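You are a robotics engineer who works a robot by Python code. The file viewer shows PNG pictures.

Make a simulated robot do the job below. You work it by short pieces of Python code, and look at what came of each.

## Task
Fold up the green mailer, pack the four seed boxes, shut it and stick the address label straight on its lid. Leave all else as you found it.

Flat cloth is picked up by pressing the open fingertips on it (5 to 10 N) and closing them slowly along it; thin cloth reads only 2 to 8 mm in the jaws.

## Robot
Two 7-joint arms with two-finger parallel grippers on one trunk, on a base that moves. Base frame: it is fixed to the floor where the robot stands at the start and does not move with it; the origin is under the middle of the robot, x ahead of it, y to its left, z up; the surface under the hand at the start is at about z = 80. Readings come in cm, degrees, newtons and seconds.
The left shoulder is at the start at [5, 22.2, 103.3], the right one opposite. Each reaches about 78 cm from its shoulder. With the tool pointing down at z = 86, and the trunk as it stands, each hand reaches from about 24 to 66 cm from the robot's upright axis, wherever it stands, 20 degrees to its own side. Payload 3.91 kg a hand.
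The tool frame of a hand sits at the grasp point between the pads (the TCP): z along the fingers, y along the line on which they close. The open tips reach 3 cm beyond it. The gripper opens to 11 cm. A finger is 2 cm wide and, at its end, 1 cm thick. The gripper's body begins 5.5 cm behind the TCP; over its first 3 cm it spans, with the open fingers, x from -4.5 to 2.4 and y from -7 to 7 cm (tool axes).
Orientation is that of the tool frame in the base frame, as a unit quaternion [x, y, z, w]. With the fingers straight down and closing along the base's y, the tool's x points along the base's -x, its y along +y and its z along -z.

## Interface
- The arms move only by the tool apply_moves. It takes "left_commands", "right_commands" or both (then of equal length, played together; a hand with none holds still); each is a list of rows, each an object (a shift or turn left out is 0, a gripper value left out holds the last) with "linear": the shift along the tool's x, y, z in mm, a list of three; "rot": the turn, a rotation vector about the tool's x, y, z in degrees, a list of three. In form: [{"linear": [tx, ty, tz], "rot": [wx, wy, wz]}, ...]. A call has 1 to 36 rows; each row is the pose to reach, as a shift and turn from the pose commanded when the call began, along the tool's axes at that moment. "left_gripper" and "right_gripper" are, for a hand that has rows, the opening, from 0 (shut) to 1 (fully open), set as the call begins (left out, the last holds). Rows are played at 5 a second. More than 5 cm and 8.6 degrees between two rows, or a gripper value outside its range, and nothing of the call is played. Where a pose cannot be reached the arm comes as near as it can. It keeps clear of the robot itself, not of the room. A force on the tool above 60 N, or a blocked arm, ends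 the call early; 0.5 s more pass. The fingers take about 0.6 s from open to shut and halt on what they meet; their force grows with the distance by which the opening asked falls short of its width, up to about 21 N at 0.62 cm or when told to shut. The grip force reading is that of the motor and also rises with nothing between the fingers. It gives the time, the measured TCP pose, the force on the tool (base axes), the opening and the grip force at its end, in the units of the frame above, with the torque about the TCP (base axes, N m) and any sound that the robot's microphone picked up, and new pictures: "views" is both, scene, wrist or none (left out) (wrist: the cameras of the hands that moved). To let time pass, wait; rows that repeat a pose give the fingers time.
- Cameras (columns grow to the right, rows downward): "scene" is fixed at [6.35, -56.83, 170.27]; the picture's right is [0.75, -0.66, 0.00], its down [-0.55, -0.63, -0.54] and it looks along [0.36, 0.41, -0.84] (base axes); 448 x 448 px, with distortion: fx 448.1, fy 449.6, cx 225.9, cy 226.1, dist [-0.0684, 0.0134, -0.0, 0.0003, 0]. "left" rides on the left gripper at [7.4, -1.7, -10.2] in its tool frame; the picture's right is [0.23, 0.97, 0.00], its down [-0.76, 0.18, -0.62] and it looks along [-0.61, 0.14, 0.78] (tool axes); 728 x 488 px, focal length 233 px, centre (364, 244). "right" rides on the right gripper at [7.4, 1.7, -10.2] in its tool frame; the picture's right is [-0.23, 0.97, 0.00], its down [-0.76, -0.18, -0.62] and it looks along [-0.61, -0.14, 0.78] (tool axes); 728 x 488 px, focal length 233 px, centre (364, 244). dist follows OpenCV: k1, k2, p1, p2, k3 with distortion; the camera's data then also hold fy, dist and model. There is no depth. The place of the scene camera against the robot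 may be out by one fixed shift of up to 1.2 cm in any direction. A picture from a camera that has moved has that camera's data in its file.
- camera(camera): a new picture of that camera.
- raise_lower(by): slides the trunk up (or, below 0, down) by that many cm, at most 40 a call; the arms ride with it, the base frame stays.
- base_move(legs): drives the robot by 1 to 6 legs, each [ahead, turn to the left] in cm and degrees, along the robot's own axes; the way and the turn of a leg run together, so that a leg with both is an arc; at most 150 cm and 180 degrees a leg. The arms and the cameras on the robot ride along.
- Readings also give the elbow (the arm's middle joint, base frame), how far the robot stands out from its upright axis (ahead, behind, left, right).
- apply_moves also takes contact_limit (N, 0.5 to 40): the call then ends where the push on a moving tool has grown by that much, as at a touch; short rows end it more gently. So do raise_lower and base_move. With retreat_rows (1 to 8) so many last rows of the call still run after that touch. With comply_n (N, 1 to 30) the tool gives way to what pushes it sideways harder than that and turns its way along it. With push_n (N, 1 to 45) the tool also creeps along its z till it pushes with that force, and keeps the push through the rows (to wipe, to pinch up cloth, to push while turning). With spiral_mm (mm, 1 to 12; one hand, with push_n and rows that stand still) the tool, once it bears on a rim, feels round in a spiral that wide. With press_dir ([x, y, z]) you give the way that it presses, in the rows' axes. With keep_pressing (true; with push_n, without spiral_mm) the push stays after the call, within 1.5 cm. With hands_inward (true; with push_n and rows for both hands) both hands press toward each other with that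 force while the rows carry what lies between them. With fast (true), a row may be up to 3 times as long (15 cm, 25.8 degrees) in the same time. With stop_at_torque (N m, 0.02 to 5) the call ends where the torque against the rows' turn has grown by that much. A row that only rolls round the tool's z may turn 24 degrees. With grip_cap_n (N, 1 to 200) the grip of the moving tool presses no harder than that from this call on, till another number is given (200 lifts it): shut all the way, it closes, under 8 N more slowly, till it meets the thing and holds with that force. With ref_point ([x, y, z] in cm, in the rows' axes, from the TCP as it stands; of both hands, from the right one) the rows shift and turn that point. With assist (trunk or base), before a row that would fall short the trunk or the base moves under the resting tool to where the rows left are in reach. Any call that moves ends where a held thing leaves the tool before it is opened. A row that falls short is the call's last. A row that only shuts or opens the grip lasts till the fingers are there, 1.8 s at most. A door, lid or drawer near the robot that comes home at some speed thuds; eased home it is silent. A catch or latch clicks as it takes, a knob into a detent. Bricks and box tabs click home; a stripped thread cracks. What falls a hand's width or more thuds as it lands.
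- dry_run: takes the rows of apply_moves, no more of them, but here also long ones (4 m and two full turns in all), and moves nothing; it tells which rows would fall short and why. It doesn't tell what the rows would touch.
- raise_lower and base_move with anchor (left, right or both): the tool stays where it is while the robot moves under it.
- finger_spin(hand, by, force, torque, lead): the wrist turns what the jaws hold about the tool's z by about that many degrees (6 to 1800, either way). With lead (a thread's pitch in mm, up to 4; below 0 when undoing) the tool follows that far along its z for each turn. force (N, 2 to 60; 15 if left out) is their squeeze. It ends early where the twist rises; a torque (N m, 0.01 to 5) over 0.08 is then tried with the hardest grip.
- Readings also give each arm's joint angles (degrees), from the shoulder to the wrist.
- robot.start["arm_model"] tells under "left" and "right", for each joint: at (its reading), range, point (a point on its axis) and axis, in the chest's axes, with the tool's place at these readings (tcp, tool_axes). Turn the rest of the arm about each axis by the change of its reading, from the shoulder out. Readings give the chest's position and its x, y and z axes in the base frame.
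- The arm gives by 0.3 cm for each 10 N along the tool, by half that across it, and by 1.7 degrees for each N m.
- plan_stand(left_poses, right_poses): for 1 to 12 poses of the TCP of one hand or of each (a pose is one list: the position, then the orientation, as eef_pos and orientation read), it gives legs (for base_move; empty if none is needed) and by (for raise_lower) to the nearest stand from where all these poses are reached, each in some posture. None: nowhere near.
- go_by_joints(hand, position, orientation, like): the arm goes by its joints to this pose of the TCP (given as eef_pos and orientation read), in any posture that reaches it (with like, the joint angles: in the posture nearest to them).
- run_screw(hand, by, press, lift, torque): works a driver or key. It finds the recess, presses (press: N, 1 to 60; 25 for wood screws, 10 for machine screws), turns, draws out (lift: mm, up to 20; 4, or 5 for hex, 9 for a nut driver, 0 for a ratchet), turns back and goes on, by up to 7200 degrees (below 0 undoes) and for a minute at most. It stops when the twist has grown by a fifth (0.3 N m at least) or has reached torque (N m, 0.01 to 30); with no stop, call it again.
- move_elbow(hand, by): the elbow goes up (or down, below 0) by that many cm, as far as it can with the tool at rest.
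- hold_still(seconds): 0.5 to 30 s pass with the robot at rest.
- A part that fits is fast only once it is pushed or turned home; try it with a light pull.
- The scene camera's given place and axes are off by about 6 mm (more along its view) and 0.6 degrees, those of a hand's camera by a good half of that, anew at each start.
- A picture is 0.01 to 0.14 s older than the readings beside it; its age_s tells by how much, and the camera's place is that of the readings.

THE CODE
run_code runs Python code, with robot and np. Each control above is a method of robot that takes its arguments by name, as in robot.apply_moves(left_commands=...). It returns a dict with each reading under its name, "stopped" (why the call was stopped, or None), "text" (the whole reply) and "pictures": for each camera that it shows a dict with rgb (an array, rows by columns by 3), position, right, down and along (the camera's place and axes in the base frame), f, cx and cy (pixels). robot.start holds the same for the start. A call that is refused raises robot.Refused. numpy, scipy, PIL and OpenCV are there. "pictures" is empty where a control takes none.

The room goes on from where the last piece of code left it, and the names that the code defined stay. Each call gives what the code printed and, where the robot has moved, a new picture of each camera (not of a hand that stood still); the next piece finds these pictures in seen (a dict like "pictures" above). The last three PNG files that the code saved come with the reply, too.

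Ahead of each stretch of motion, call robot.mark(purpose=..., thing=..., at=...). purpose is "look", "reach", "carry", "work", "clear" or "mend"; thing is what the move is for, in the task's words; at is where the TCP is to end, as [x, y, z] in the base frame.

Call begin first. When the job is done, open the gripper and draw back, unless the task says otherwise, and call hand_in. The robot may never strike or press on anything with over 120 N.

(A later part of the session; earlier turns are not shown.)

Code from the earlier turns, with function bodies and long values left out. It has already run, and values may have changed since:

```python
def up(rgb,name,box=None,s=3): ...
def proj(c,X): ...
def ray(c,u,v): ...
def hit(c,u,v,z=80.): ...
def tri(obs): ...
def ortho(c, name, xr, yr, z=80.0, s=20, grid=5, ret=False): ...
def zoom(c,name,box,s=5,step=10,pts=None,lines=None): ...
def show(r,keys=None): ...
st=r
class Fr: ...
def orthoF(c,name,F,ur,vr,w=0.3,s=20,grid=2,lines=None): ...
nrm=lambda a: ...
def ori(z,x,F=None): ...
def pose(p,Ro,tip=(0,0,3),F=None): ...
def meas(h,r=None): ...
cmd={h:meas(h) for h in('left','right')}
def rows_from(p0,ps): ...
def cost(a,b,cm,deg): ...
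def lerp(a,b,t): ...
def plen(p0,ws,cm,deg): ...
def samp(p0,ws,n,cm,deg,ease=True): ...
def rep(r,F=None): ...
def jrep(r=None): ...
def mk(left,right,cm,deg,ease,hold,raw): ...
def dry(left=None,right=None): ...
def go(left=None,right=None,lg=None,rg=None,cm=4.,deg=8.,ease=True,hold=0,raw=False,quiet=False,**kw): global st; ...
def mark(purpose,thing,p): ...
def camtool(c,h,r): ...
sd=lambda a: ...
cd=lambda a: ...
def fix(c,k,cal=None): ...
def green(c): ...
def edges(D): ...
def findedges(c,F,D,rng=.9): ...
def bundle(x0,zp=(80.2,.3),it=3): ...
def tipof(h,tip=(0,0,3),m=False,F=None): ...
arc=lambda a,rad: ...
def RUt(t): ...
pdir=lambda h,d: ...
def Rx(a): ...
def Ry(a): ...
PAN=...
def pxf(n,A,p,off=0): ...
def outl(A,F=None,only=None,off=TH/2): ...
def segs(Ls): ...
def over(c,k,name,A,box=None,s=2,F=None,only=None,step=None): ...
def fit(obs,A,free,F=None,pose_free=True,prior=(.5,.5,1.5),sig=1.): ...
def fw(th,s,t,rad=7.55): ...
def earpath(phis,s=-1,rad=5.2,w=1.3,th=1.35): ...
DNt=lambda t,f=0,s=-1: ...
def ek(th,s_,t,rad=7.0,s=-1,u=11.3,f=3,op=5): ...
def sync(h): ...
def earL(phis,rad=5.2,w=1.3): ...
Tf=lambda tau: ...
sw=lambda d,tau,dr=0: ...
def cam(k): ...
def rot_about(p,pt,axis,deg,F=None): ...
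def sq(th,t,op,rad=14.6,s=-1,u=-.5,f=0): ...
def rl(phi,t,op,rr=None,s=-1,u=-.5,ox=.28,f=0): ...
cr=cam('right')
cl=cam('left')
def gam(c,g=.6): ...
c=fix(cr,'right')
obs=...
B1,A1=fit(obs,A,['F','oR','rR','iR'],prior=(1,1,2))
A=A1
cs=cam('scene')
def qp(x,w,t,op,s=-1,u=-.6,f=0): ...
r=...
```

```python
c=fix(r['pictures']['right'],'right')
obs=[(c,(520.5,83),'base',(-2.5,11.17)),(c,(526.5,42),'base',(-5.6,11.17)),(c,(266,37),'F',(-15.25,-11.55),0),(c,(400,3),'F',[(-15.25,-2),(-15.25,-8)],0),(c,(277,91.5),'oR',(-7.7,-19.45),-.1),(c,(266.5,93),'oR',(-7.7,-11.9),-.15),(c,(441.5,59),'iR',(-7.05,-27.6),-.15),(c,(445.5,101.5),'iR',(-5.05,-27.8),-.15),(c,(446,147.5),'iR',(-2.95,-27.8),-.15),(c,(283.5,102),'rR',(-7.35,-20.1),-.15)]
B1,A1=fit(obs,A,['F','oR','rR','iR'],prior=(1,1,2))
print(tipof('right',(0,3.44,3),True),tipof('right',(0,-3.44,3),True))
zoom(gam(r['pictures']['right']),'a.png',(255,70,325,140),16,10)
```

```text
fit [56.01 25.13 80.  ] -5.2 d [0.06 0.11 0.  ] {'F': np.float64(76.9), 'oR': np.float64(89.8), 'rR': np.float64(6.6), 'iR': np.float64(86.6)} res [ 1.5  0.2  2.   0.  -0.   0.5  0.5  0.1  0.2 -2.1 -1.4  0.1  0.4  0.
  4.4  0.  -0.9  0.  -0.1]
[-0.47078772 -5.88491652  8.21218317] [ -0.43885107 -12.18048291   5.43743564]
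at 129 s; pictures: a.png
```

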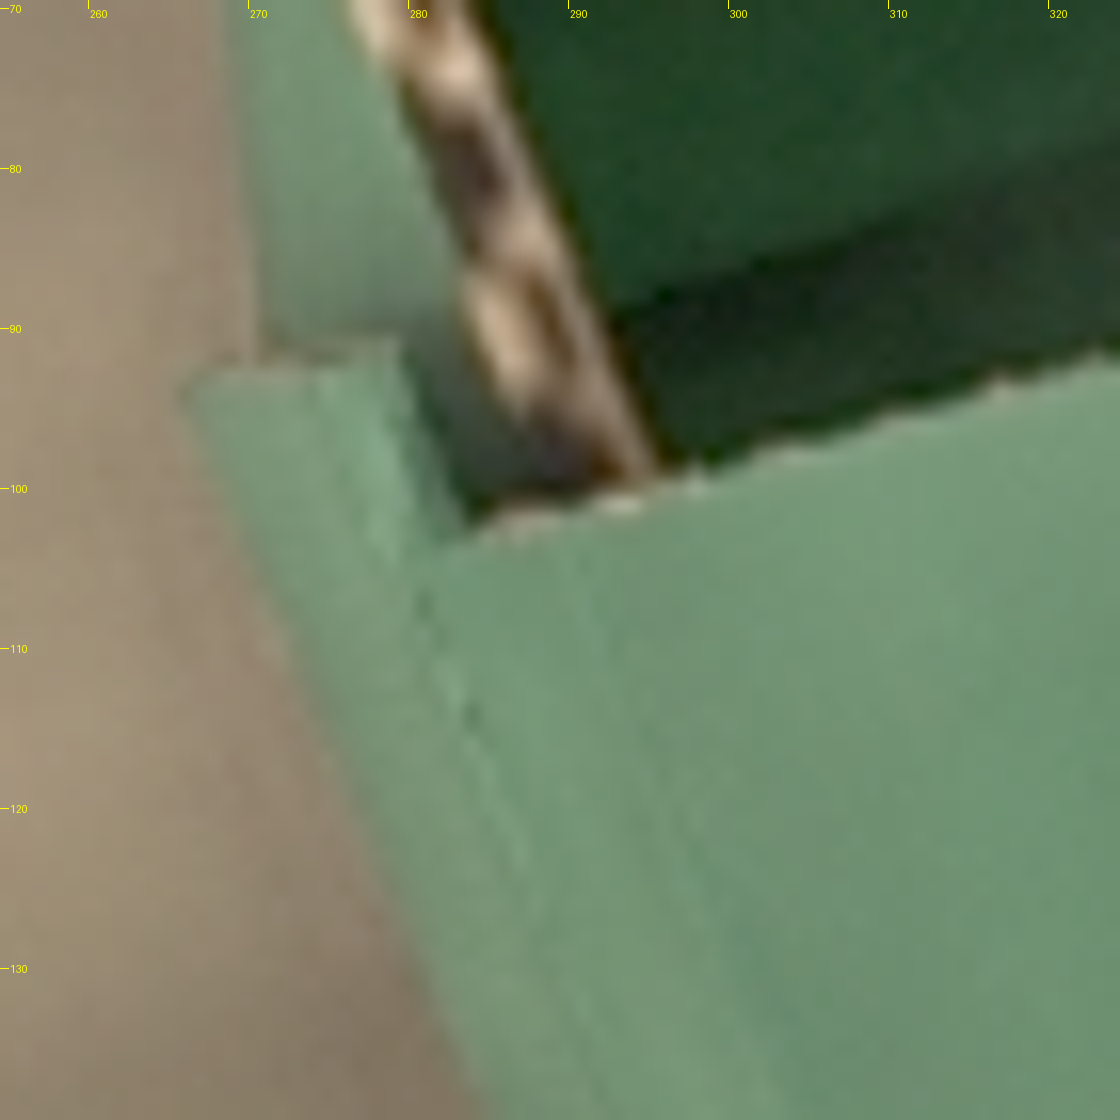

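```python
B=B1
print('cam',B.l(c['position']).round(2))
for n,uv,w in [('free corner',(441.5,59),8.15),('tab a',(445.5,101.5),8.13),('tab b',(446,147.5),8.13),('edge mid',(444,175),8.15),('outer top in',(279.5,91),7.8),('outer top out',(274,93),7.8),('outer bottom',(266,93.5),.1),('ridge start',(283.5,102),8.3),('faint',(290,104),8.45),('faint2',(300,128),8.45),('ear out',(283.5,88),7.75),('ear in',(291,88),7.75),('F corner',(265,35),7.6)]:
    print(n,B.l(hit(c,*uv,80+w)).round(2))
orthoF(gam(c),'a.png',B,(-11,6),(-15,-2),w=8.2,s=70,grid=1)
```

```text
cam [ -8.01 -13.07  19.56]
free corner [-7.06 -4.19  8.15]
tab a [-5.23 -3.98  8.13]
tab b [-2.86 -3.98  8.13]
edge mid [-1.23 -4.17  8.15]
outer top in [ -7.7  -11.82   7.8 ]
outer top out [ -7.69 -12.05   7.8 ]
outer bottom [ -7.57 -11.89   0.1 ]
ridge start [ -7.33 -11.88   8.3 ]
faint [ -7.22 -11.68   8.45]
faint2 [ -6.3  -11.64   8.45]
ear out [ -7.75 -11.61   7.75]
ear in [ -7.68 -11.32   7.75]
F corner [ -9.41 -11.55   7.6 ]
at 129 s; pictures: a.png
```

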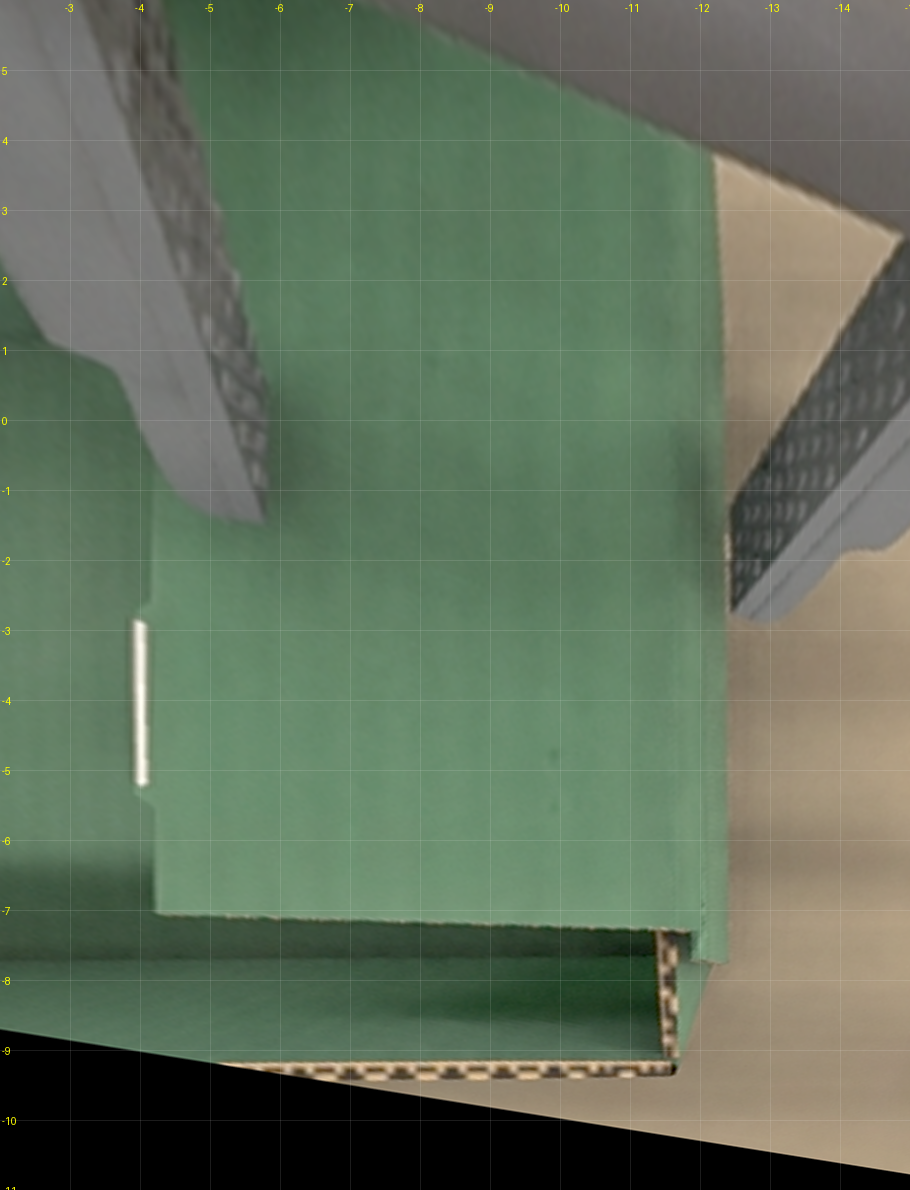

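```python
sync('left')
r=go(left=[cmd['left']]*4,raw=True,push_n=20,keep_pressing=True,quiet=True)
mark('work','green mailer: roll right inner wall',qp(-5.4,6.5,24,6.6))
r=go(right=[qp(x,w,t,6.88) for x,w,t in((-5.7,8.2,25),(-5.65,7.6,26),(-5.5,7.0,28),(-5.35,6.4,30))],raw=True,hold=2,views='wrist')
print(tipof('right',(0,3.44,3),True),tipof('right',(0,-3.44,3),True))
zoom(gam(r['pictures']['right']),'a.png',(220,0,560,300),4,20)
```

```text
L tip [ 2.13 11.34  0.49] F [-6.   3.5 18.7] T [ 0.19  0.24 -0.08] w 0.28 g 21.3 err [-0.24  0.06  1.05] 0.0
R tip [-0.72 -9.16  5.16] F [1.8 1.5 3.3] T [ 0.16 -0.03 -0.07] w 6.65 g 1.6 err [-0.13  0.25  0.47] 0.5
  >> left_mean force: [-6.12, 3.58, 18.79] | left_still pressing with: 20 | right_mean force: [1.36, 1.24, 4.5] | right joints allow a turn about the tool's z of: [130.0, -210.0]
[-0.7080571  -6.19683095  6.90376285] [ -0.73694299 -12.13043076   3.42152809]
at 132 s; pictures: scene, right, a.png
```

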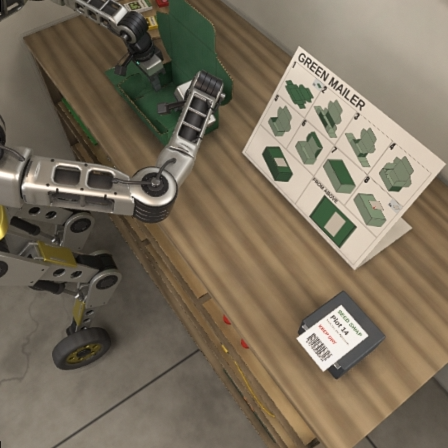

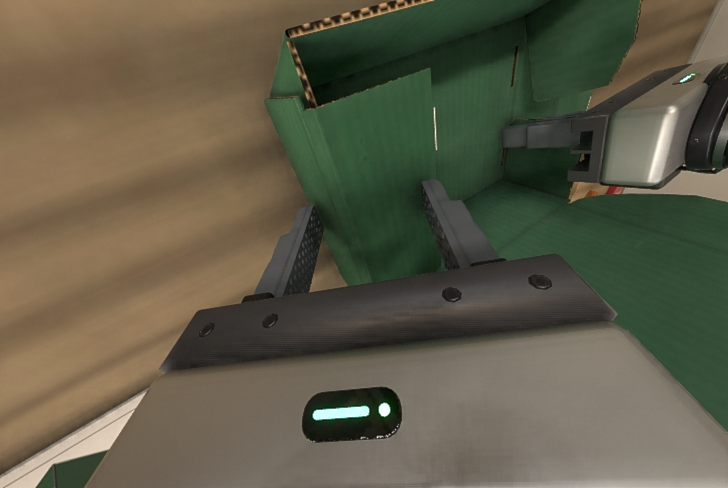

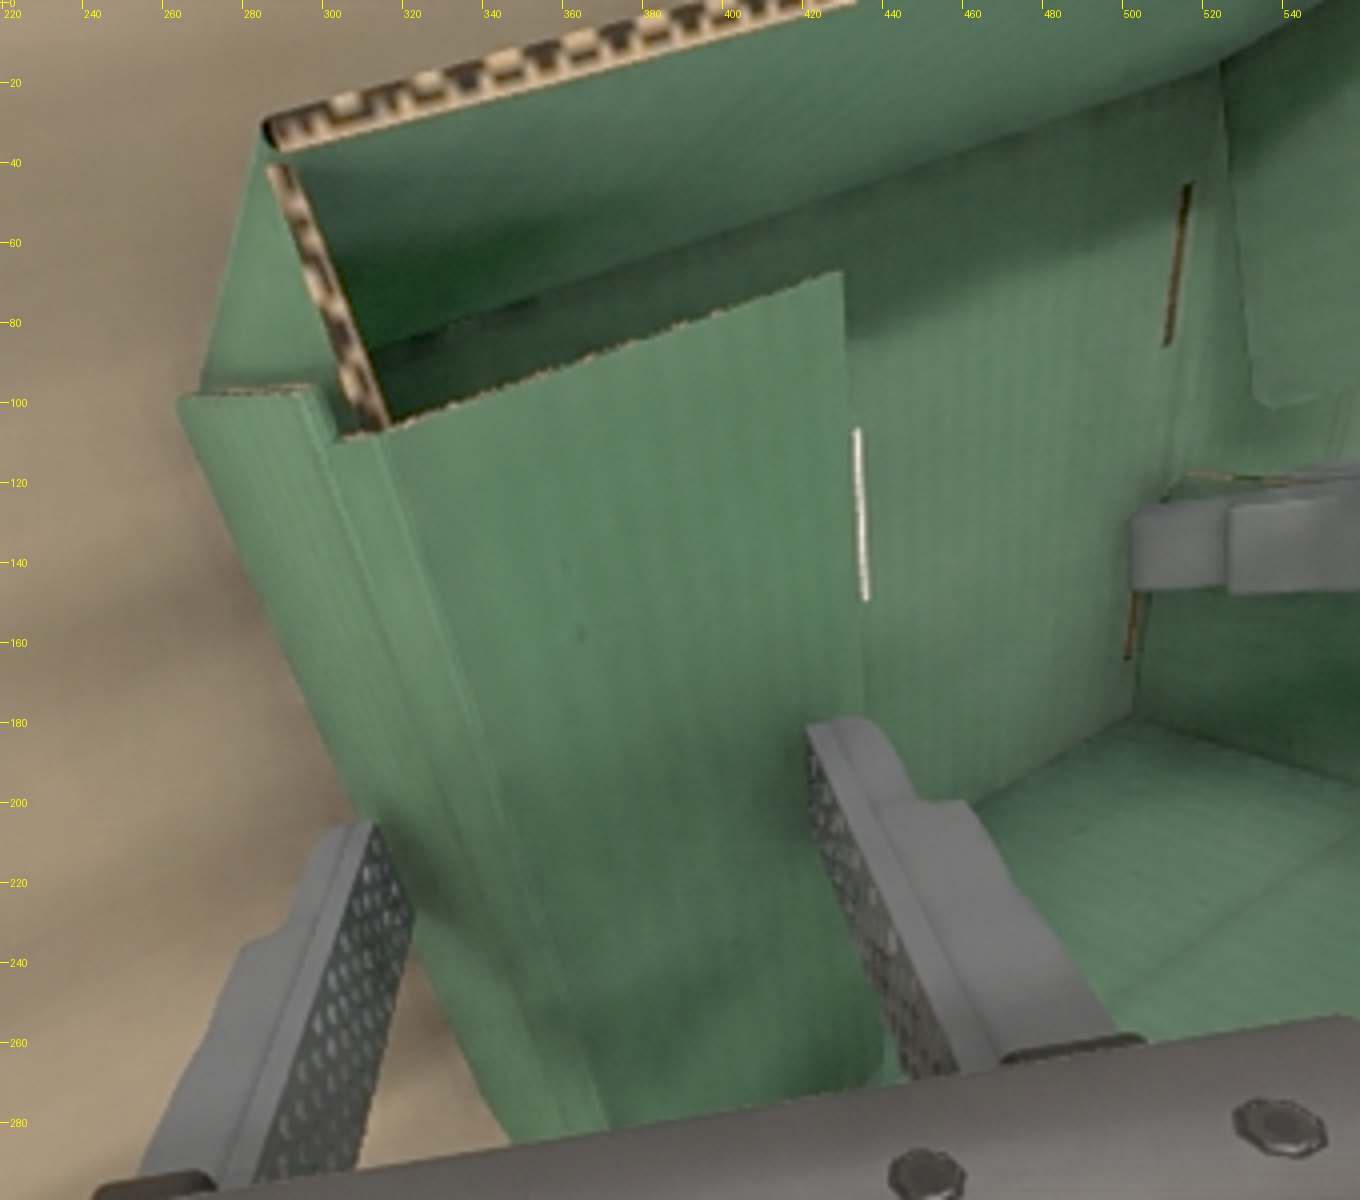

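```python
c=fix(r['pictures']['right'],'right')
obs=[(c,(511.5,85.5),'base',(-2.5,11.17)),(c,(517,45),'base',(-5.6,11.17)),(c,(286.5,33),'F',(-15.25,-11.55),0),(c,(420,0),'F',[(-15.25,-2),(-15.25,-8)],0),(c,(296,96),'oR',(-7.7,-19.45),0),(c,(264,98.5),'oR',(-7.7,-11.9),-.15),(c,(430,67),'iR',(-7.05,-27.6),-.15),(c,(433.5,106),'iR',(-5.2,-27.8),-.15),(c,(436,149.5),'iR',(-2.85,-27.8),-.15),(c,(314,108),'rR',(-7.35,-20.1),-.15),(c,(372,280),'rR',[(0,-20.1),(5,-20.1)],-.15)]
B1,A1=fit(obs,A,['F','oR','rR','iR'],prior=(1,1,2))
orthoF(gam(c),'a.png',B1,(-11,6),(-15,-2),w=8.0,s=70,grid=1)
```

```text
fit [56.   25.08 80.  ] -5.28 d [-0.01 -0.05  0.  ] {'F': np.float64(76.6), 'oR': np.float64(88.2), 'rR': np.float64(42.7), 'iR': np.float64(67.3)} res [ 0.9  0.2  0.8  0.6  0.5  0.4  0.7  0.5  2.3 -1.9  0.6 -0.  -0.6  0.3
  0.1 -0.4 -1.  -0.1 -1.   1.2]
at 132 s; pictures: a.png
```

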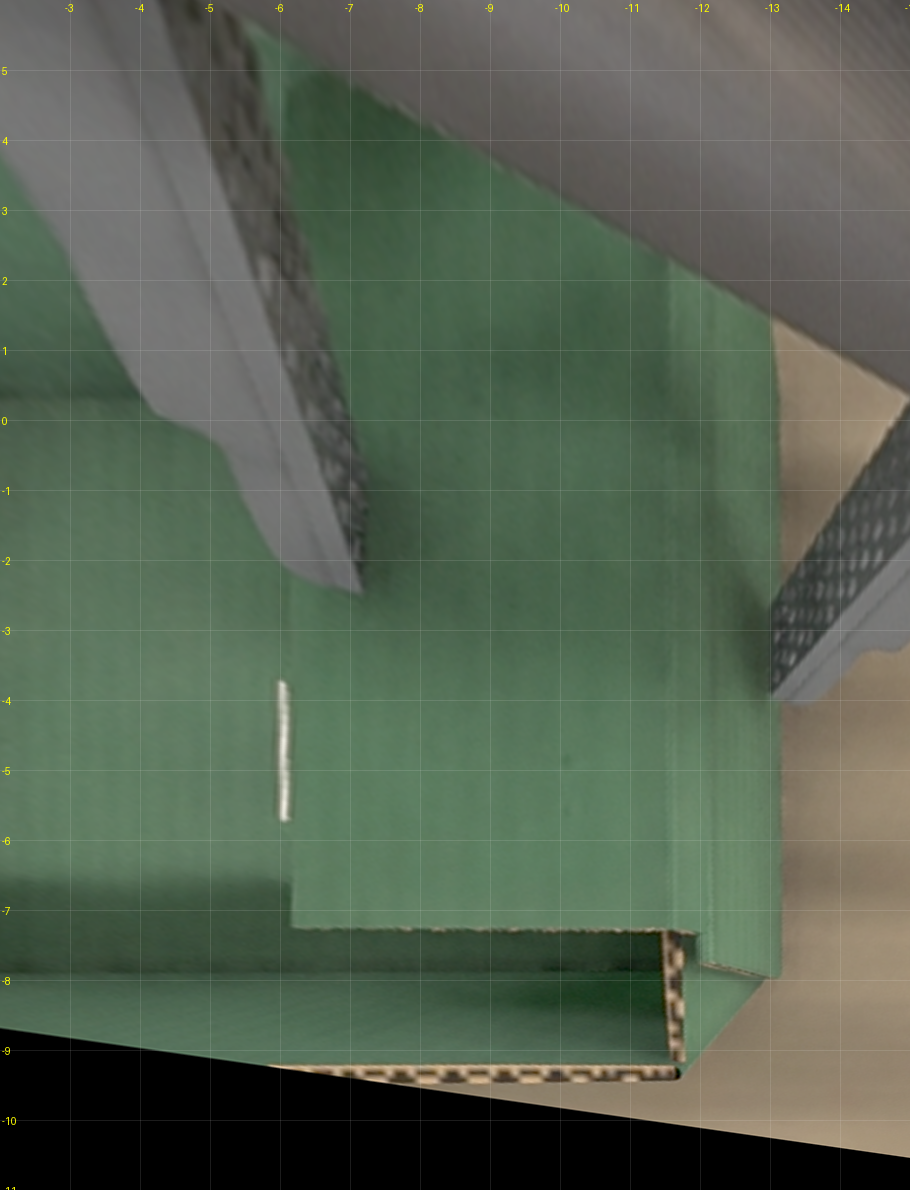

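```python
B=B1; A=A1; sync('right')
def step(op,pts,h='right',s=-1,u=-.6,**kw):
    k={h:[qp(x,w,t,op,s,u) for x,w,t in pts],h[0]+'g':op}
    r=go(raw=True,quiet=True,**k,**kw)
    f=np.array(r[h+'_wrist_force'])@B.R; o=r[h+'_gripper_width']
    a,b=tipof(h,(0,-s*o/2,3),True),tipof(h,(0,s*o/2,3),True)
    print(op,o,'grip',r[h+'_grasp_force'],'F',f.round(1),'in',(s*a[1]-11.8).round(2),a[2].round(2),'out',(s*b[1]-11.8).round(2),b[2].round(2),[l for l in r['text'].split('\n') if 'sound' in l or 'click' in l or 'heard' in l])
    return r
mark('work','green mailer: roll right inner wall',qp(-.8,2.5,0,.95))
r=go(right=[qp(x,w,t,6.6) for x,w,t in((-5.45,6.4,25),(-5.35,5.95,21),(-5.25,5.65,18))],raw=True,quiet=True)
if not r['stopped']: r=step(5.2,[(-4.5,5.2,17),(-4.3,4.7,14),(-4.1,4.2,12)])
if not r['stopped'] and r['right_wrist_force'][2]<9: r=step(3.8,[(-3.35,3.9,11),(-3.05,3.5,9),(-2.8,3.15,7)],views='wrist')
zoom(gam(cam('right')),'a.png',(220,0,560,300),4,20)
```

```text
5.2 5.49 grip 8.7 F [-2.1 11.4 22.4] in -4.98 5.55 out 0.34 4.2 []
at 134 s; pictures: scene, right, a.png
```

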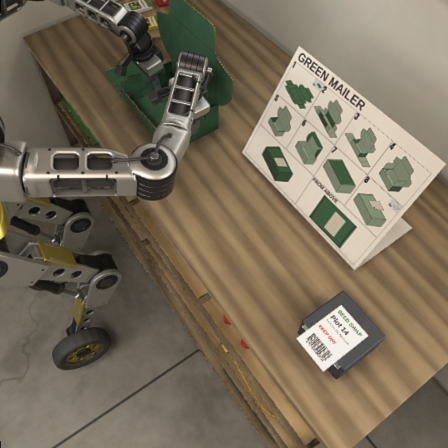

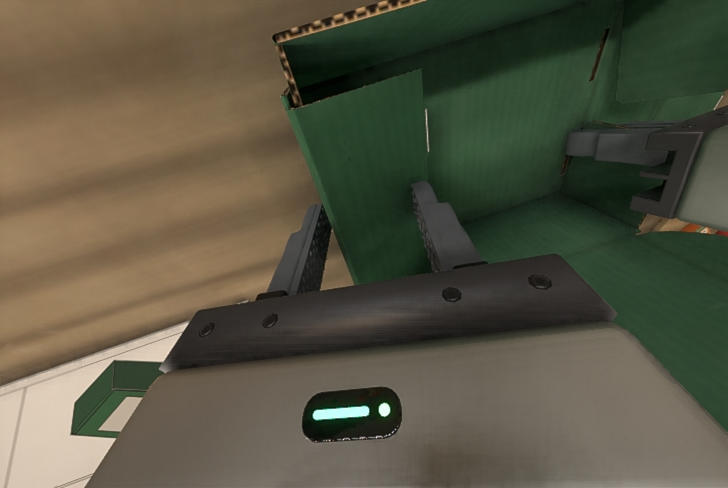

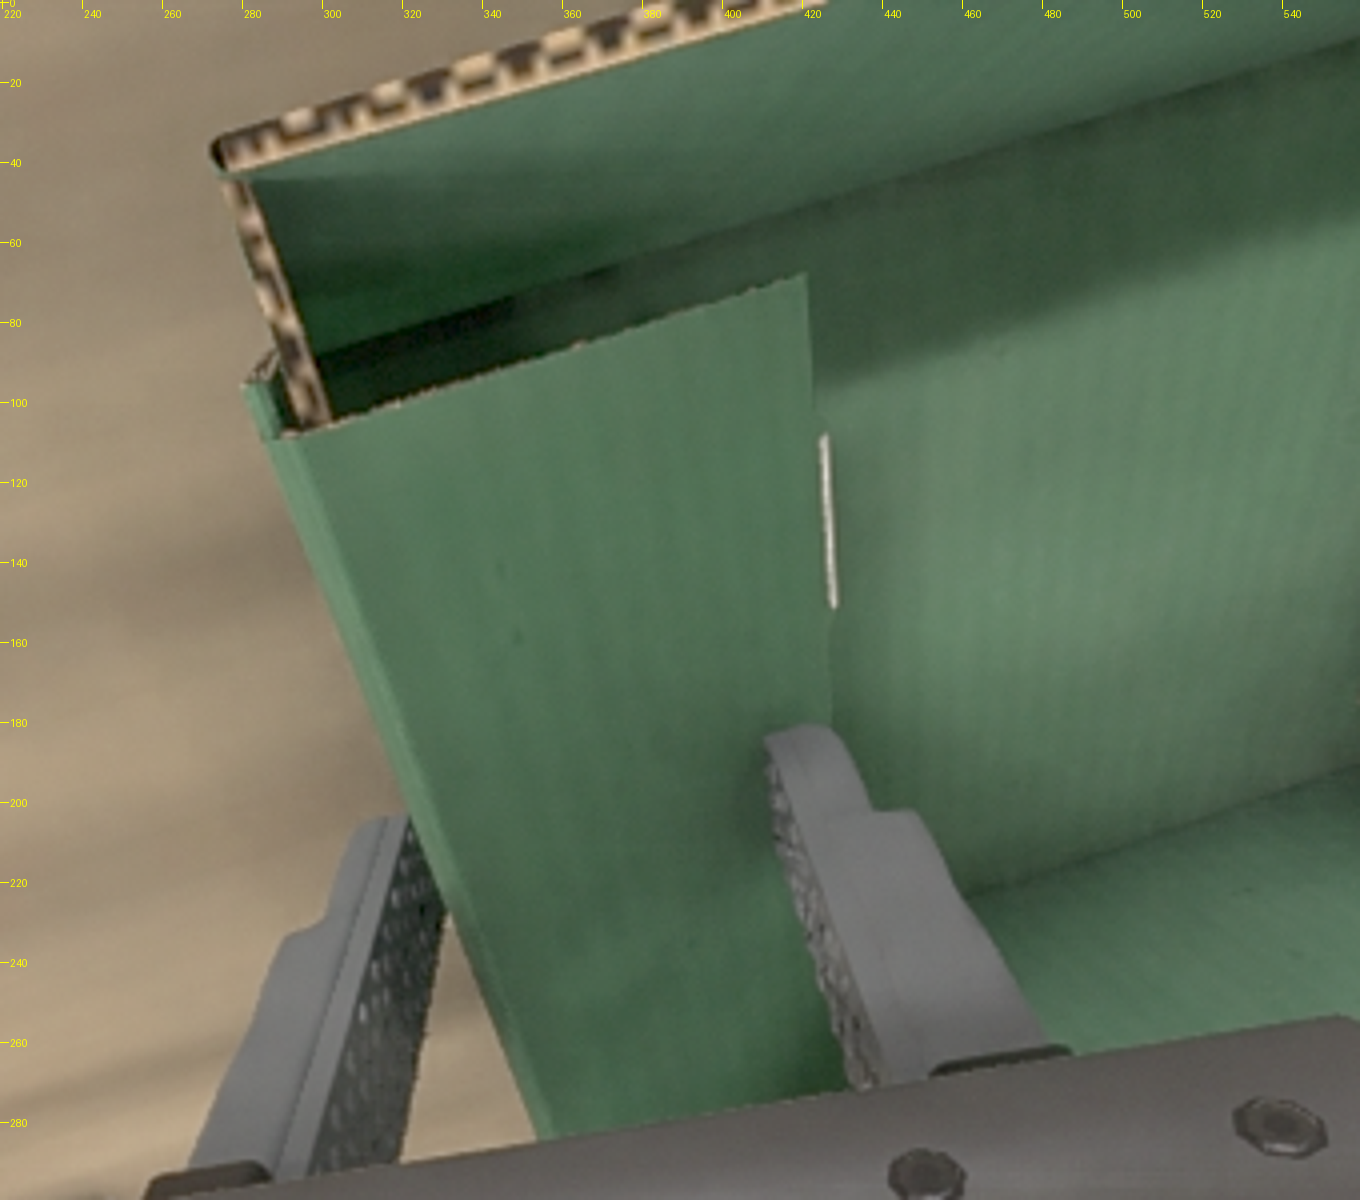

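```python
cr=cam('right'); c=fix(cr,'right')
obs=[(c,(273.5,38),'F',(-15.25,-11.55),0),(c,(410,0),'F',[(-15.25,-2),(-15.25,-8)],0),(c,(283,95),'oR',(-7.7,-19.45),0),(c,(421,67.5),'iR',(-7.05,-27.6),-.15),(c,(425.5,107.5),'iR',(-5.2,-27.8),-.15),(c,(428,151),'iR',(-2.85,-27.8),-.15),(c,(592,80),'base',(-2.5,11.17)),(c,(608,29),'base',(-5.6,11.17)),(c,(360,283),'rR',[(0,-20.1),(5,-20.1)],-.15)]
B1,A1=fit(obs,A,['F','oR','rR','iR'],prior=(.3,.3,1))
print(B.l(c['position']))
zoom(gam(cr,.45),'a.png',(262,20,342,130),12,10)
cl=cam('left'); over(gam(cl,.45),'left','b.png',A1,(0,60,240,380),4,F=B1)
zoom(gam(cam('scene')),'c.png',(140,70,240,160),12,10)
```

```text
fit [56.07 25.02 80.  ] -5.2 d [ 0.08 -0.06  0.  ] {'F': np.float64(77.6), 'oR': np.float64(89.0), 'rR': np.float64(39.9), 'iR': np.float64(83.3)} res [ 0.5  0.2  0.4  0.4  1.7  0.2 -0.6 -0.  -0.8 -0.4 -2.  -0.8  0.1 -0.3
  0.   1. ]
[ -8.2000953  -11.45438596  18.08038896]
at 134 s; pictures: a.png, b.png, c.png
```

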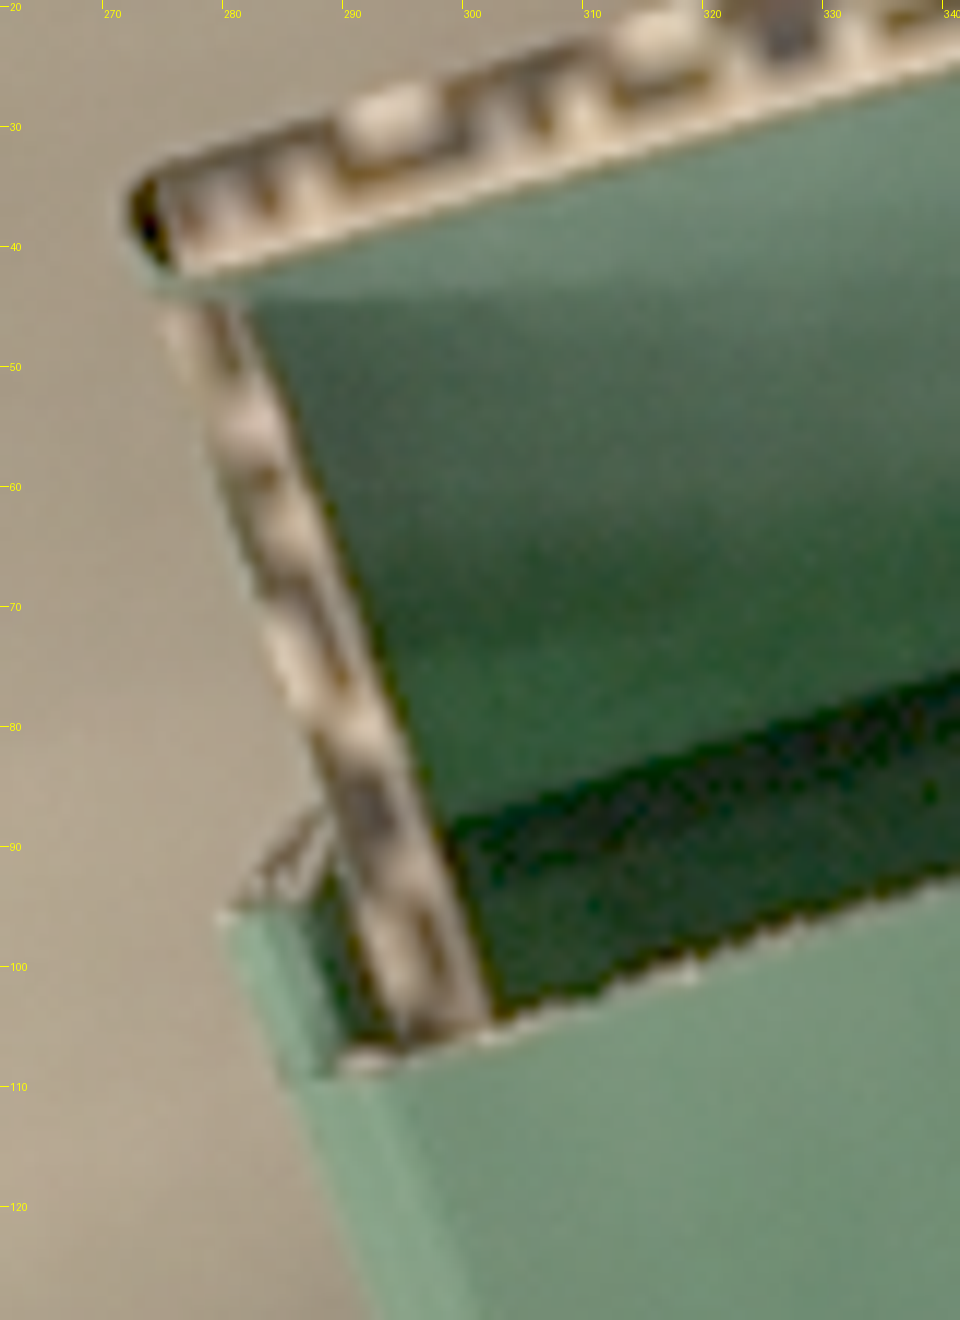

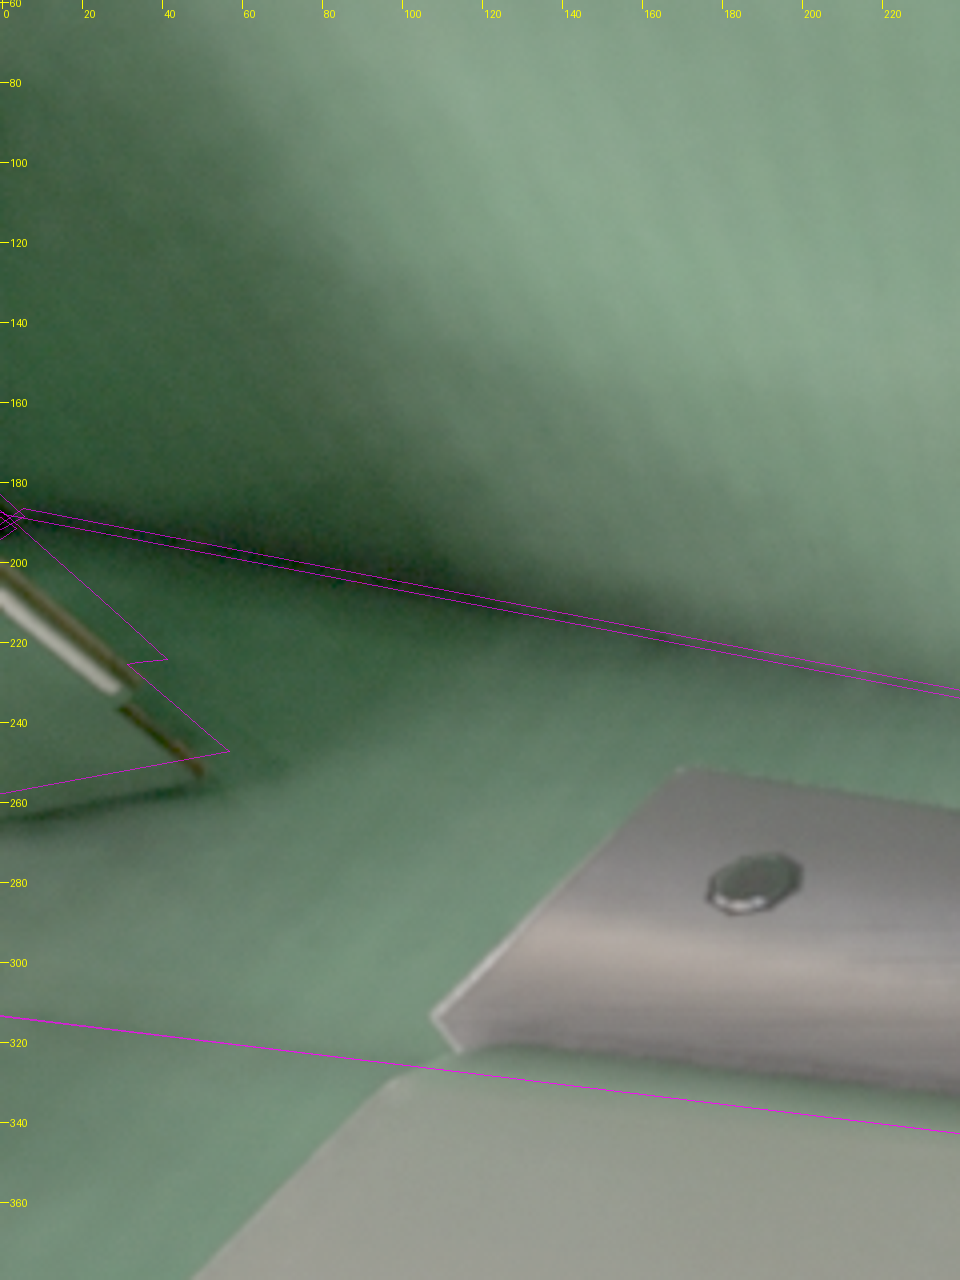

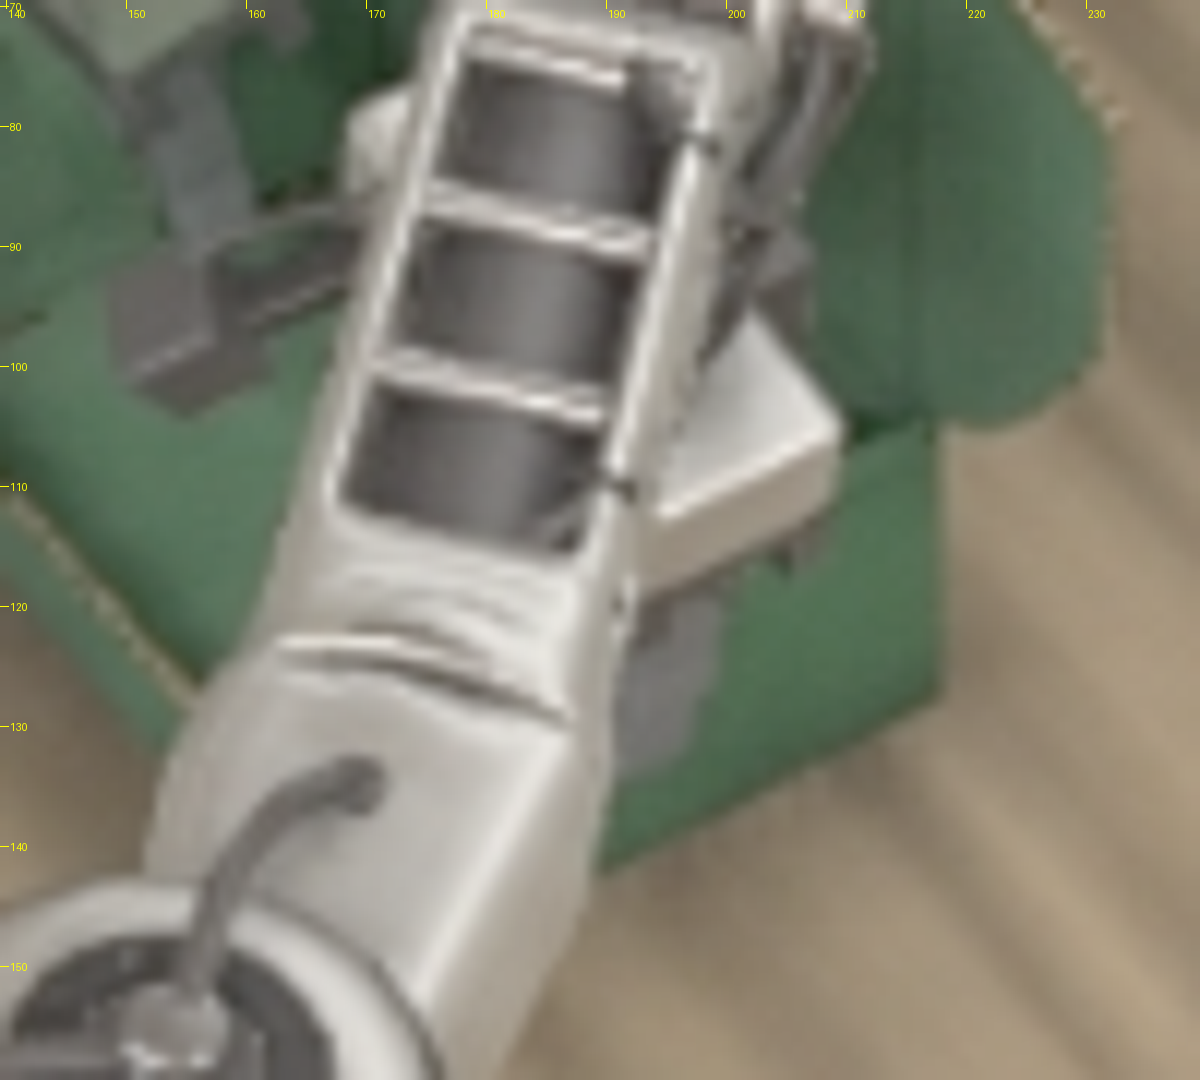

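```python
import inspect
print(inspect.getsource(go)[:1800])
for k,v in PAN.items(): print(k,v)
rep(st)
cs,cl,cr=cam('scene'),cam('left'),cam('right')
zoom(cs,'a.png',(100,60,400,360),3,20)
zoom(cl,'b.png',(0,0,728,488),1.8,50)
zoom(cr,'c.png',(0,0,728,488),1.8,50)
```

```text
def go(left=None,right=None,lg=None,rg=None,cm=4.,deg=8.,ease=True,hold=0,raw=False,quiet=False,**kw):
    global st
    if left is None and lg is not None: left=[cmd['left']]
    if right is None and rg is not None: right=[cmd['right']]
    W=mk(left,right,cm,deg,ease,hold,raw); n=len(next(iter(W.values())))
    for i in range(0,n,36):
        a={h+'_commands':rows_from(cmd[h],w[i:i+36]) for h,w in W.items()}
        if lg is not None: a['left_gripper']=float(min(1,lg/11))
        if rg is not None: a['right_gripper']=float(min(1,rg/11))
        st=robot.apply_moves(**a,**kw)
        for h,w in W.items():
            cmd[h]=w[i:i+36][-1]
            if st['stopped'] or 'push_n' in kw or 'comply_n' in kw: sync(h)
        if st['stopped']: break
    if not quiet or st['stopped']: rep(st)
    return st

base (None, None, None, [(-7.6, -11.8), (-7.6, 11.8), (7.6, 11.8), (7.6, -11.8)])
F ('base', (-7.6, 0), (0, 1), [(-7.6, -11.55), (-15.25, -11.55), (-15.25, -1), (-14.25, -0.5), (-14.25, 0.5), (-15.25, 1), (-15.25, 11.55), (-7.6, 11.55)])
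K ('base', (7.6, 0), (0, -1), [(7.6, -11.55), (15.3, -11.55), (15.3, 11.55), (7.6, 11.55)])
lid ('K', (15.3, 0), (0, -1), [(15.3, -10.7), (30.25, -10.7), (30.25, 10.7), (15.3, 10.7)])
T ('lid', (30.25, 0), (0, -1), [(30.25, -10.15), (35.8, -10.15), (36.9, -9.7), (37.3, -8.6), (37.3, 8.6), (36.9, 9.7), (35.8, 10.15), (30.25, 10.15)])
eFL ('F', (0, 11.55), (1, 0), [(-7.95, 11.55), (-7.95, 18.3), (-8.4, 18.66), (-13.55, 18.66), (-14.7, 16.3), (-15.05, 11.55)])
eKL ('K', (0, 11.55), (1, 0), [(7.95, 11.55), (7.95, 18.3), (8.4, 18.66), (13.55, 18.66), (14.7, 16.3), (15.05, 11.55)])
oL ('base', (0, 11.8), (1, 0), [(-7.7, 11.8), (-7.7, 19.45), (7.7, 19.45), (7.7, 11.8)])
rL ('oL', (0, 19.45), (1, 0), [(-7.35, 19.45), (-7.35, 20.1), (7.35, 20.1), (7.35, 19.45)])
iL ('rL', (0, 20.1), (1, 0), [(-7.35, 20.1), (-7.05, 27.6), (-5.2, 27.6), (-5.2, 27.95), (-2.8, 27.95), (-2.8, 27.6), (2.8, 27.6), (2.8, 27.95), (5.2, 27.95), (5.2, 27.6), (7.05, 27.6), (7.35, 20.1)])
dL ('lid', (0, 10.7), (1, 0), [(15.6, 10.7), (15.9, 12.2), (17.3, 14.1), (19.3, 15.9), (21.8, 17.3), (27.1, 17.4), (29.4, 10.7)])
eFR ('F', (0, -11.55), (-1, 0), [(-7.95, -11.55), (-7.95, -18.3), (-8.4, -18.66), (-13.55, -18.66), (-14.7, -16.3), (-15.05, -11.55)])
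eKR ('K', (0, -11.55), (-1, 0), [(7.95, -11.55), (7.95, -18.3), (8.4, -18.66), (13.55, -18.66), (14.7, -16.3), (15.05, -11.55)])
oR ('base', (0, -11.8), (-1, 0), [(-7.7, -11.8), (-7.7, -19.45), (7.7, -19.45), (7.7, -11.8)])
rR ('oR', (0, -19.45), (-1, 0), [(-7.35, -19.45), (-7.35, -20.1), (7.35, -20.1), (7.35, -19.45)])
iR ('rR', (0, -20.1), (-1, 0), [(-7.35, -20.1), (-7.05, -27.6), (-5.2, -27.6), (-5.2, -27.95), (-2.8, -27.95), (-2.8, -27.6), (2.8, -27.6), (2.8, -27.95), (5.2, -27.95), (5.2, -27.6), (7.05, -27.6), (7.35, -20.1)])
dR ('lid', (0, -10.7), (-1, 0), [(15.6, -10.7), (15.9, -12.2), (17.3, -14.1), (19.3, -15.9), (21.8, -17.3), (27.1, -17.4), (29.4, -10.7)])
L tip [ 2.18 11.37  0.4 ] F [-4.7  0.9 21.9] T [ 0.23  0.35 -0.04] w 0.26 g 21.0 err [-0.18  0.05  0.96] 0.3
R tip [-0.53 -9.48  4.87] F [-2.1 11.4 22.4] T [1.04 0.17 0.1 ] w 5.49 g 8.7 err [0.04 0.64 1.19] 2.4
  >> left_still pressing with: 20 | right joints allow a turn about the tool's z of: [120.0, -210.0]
at 134 s; pictures: a.png, b.png, c.png
```

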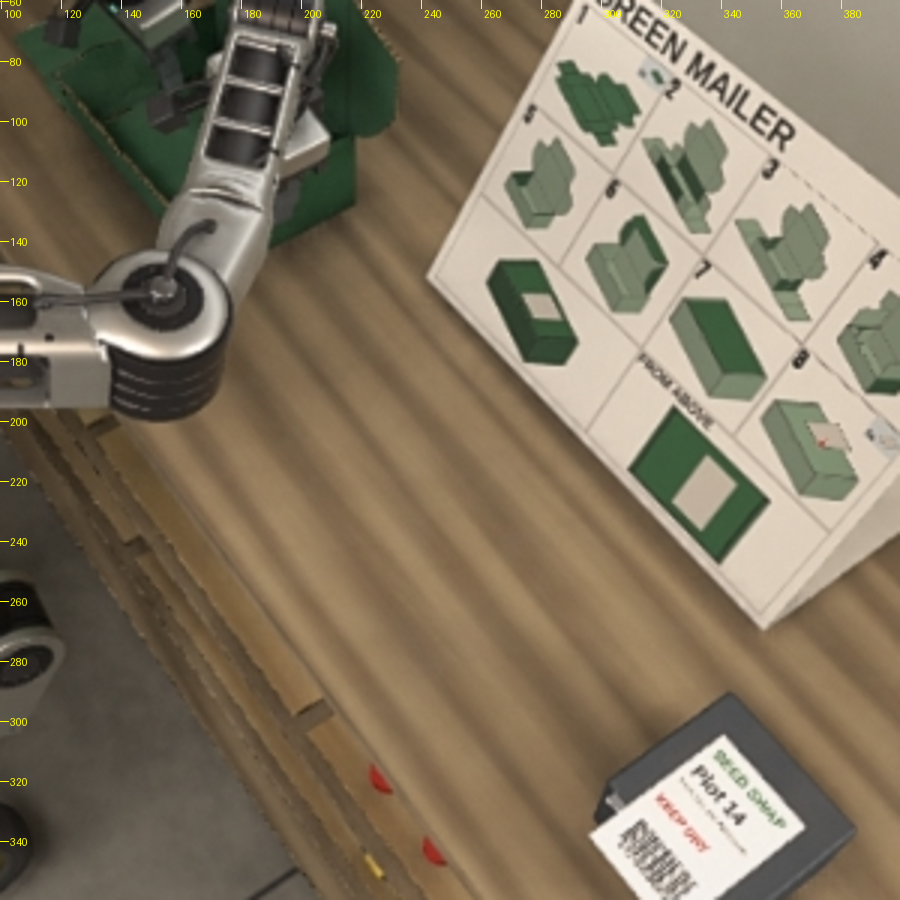

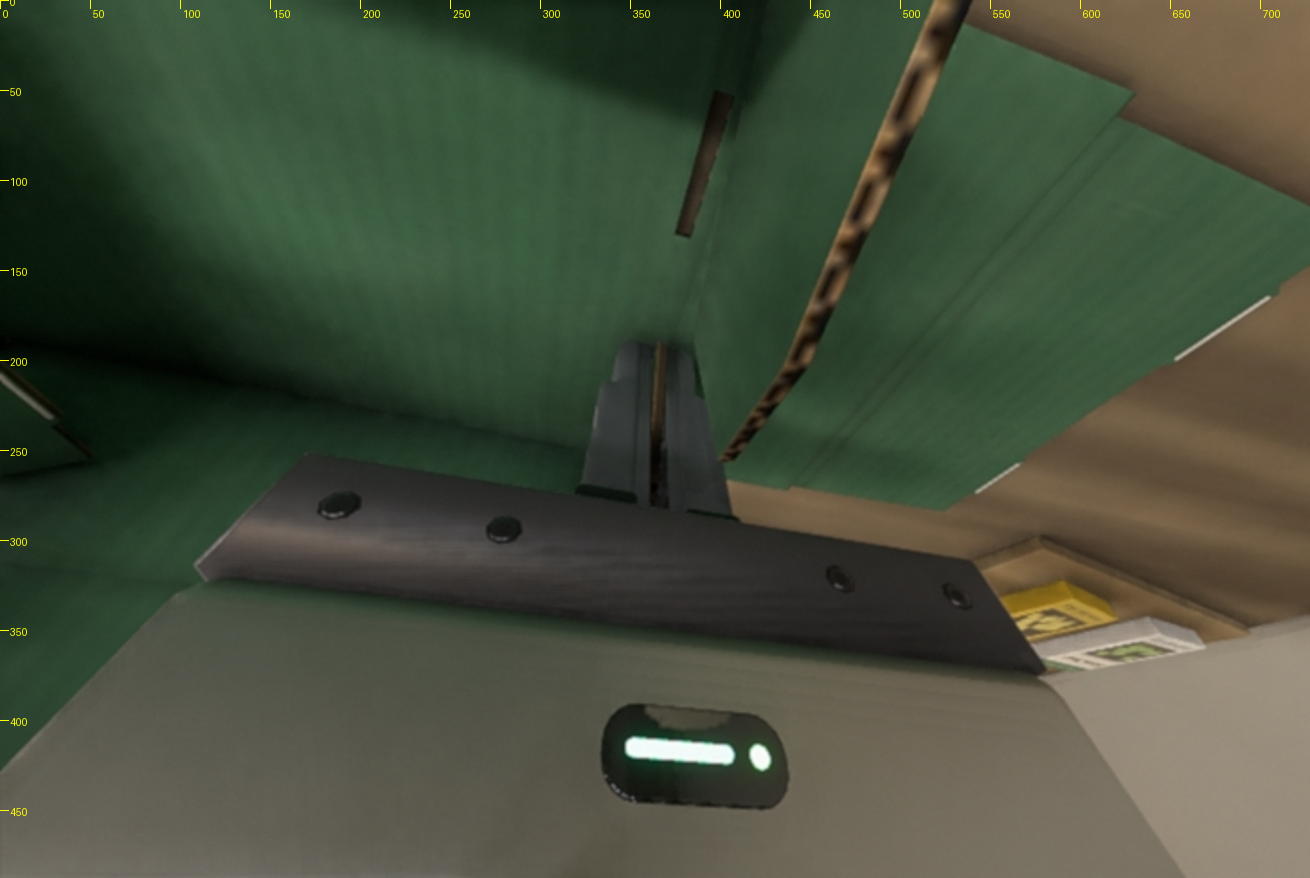

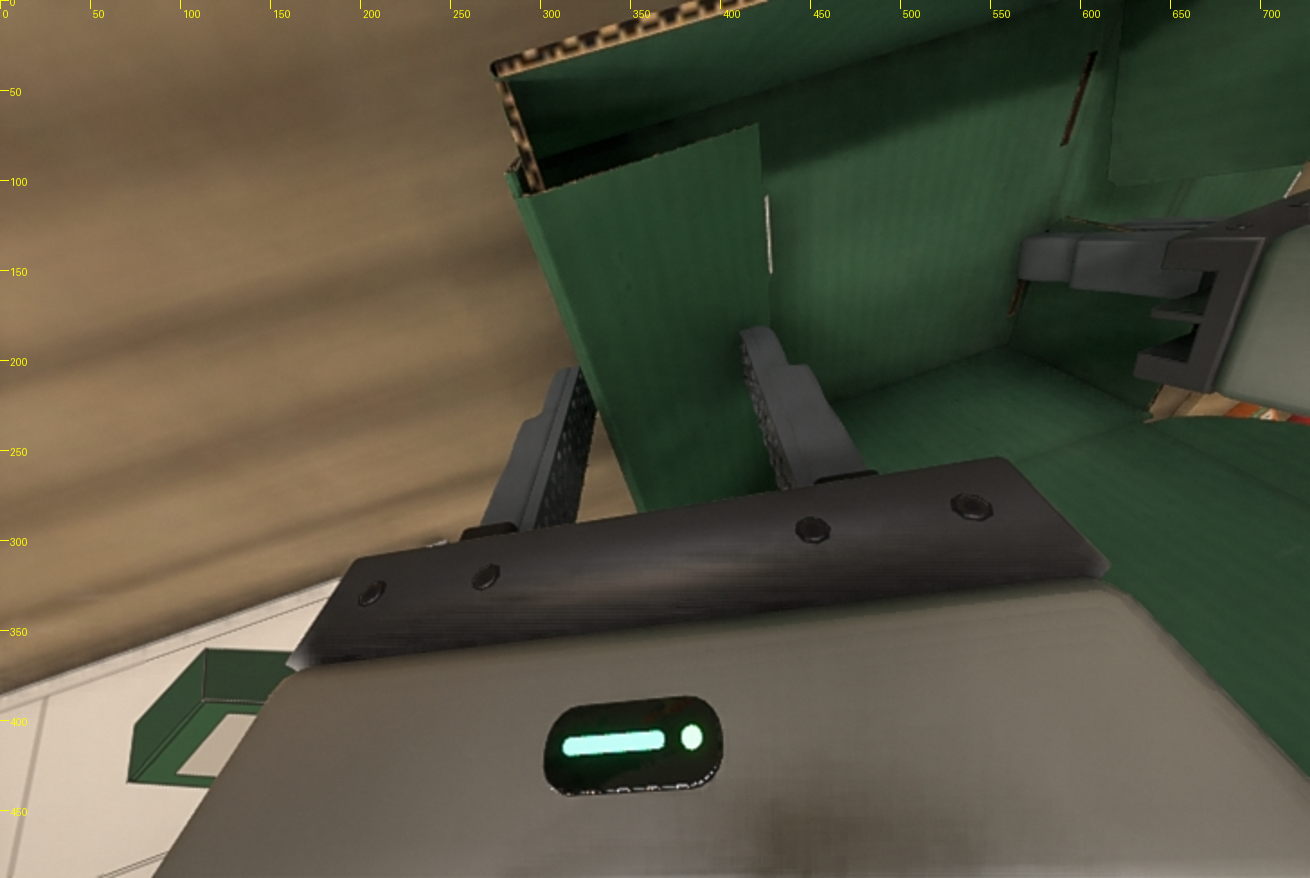

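```python
zoom(gam(cr,.7),'a.png',(255,20,375,140),8,10)
zoom(gam(cl,.55),'b.png',(0,150,160,330),6,10)
A2=dict(A); A2.update(F=77.5,eFR=90,oR=89,rR=35,iR=83,K=86.5)
over(gam(cl,.55),'left','c.png',A2,(0,150,160,330),6,only=['base','K','oR','rR','iR','eKR'])
```

```text
at 134 s; pictures: a.png, b.png, c.png
```

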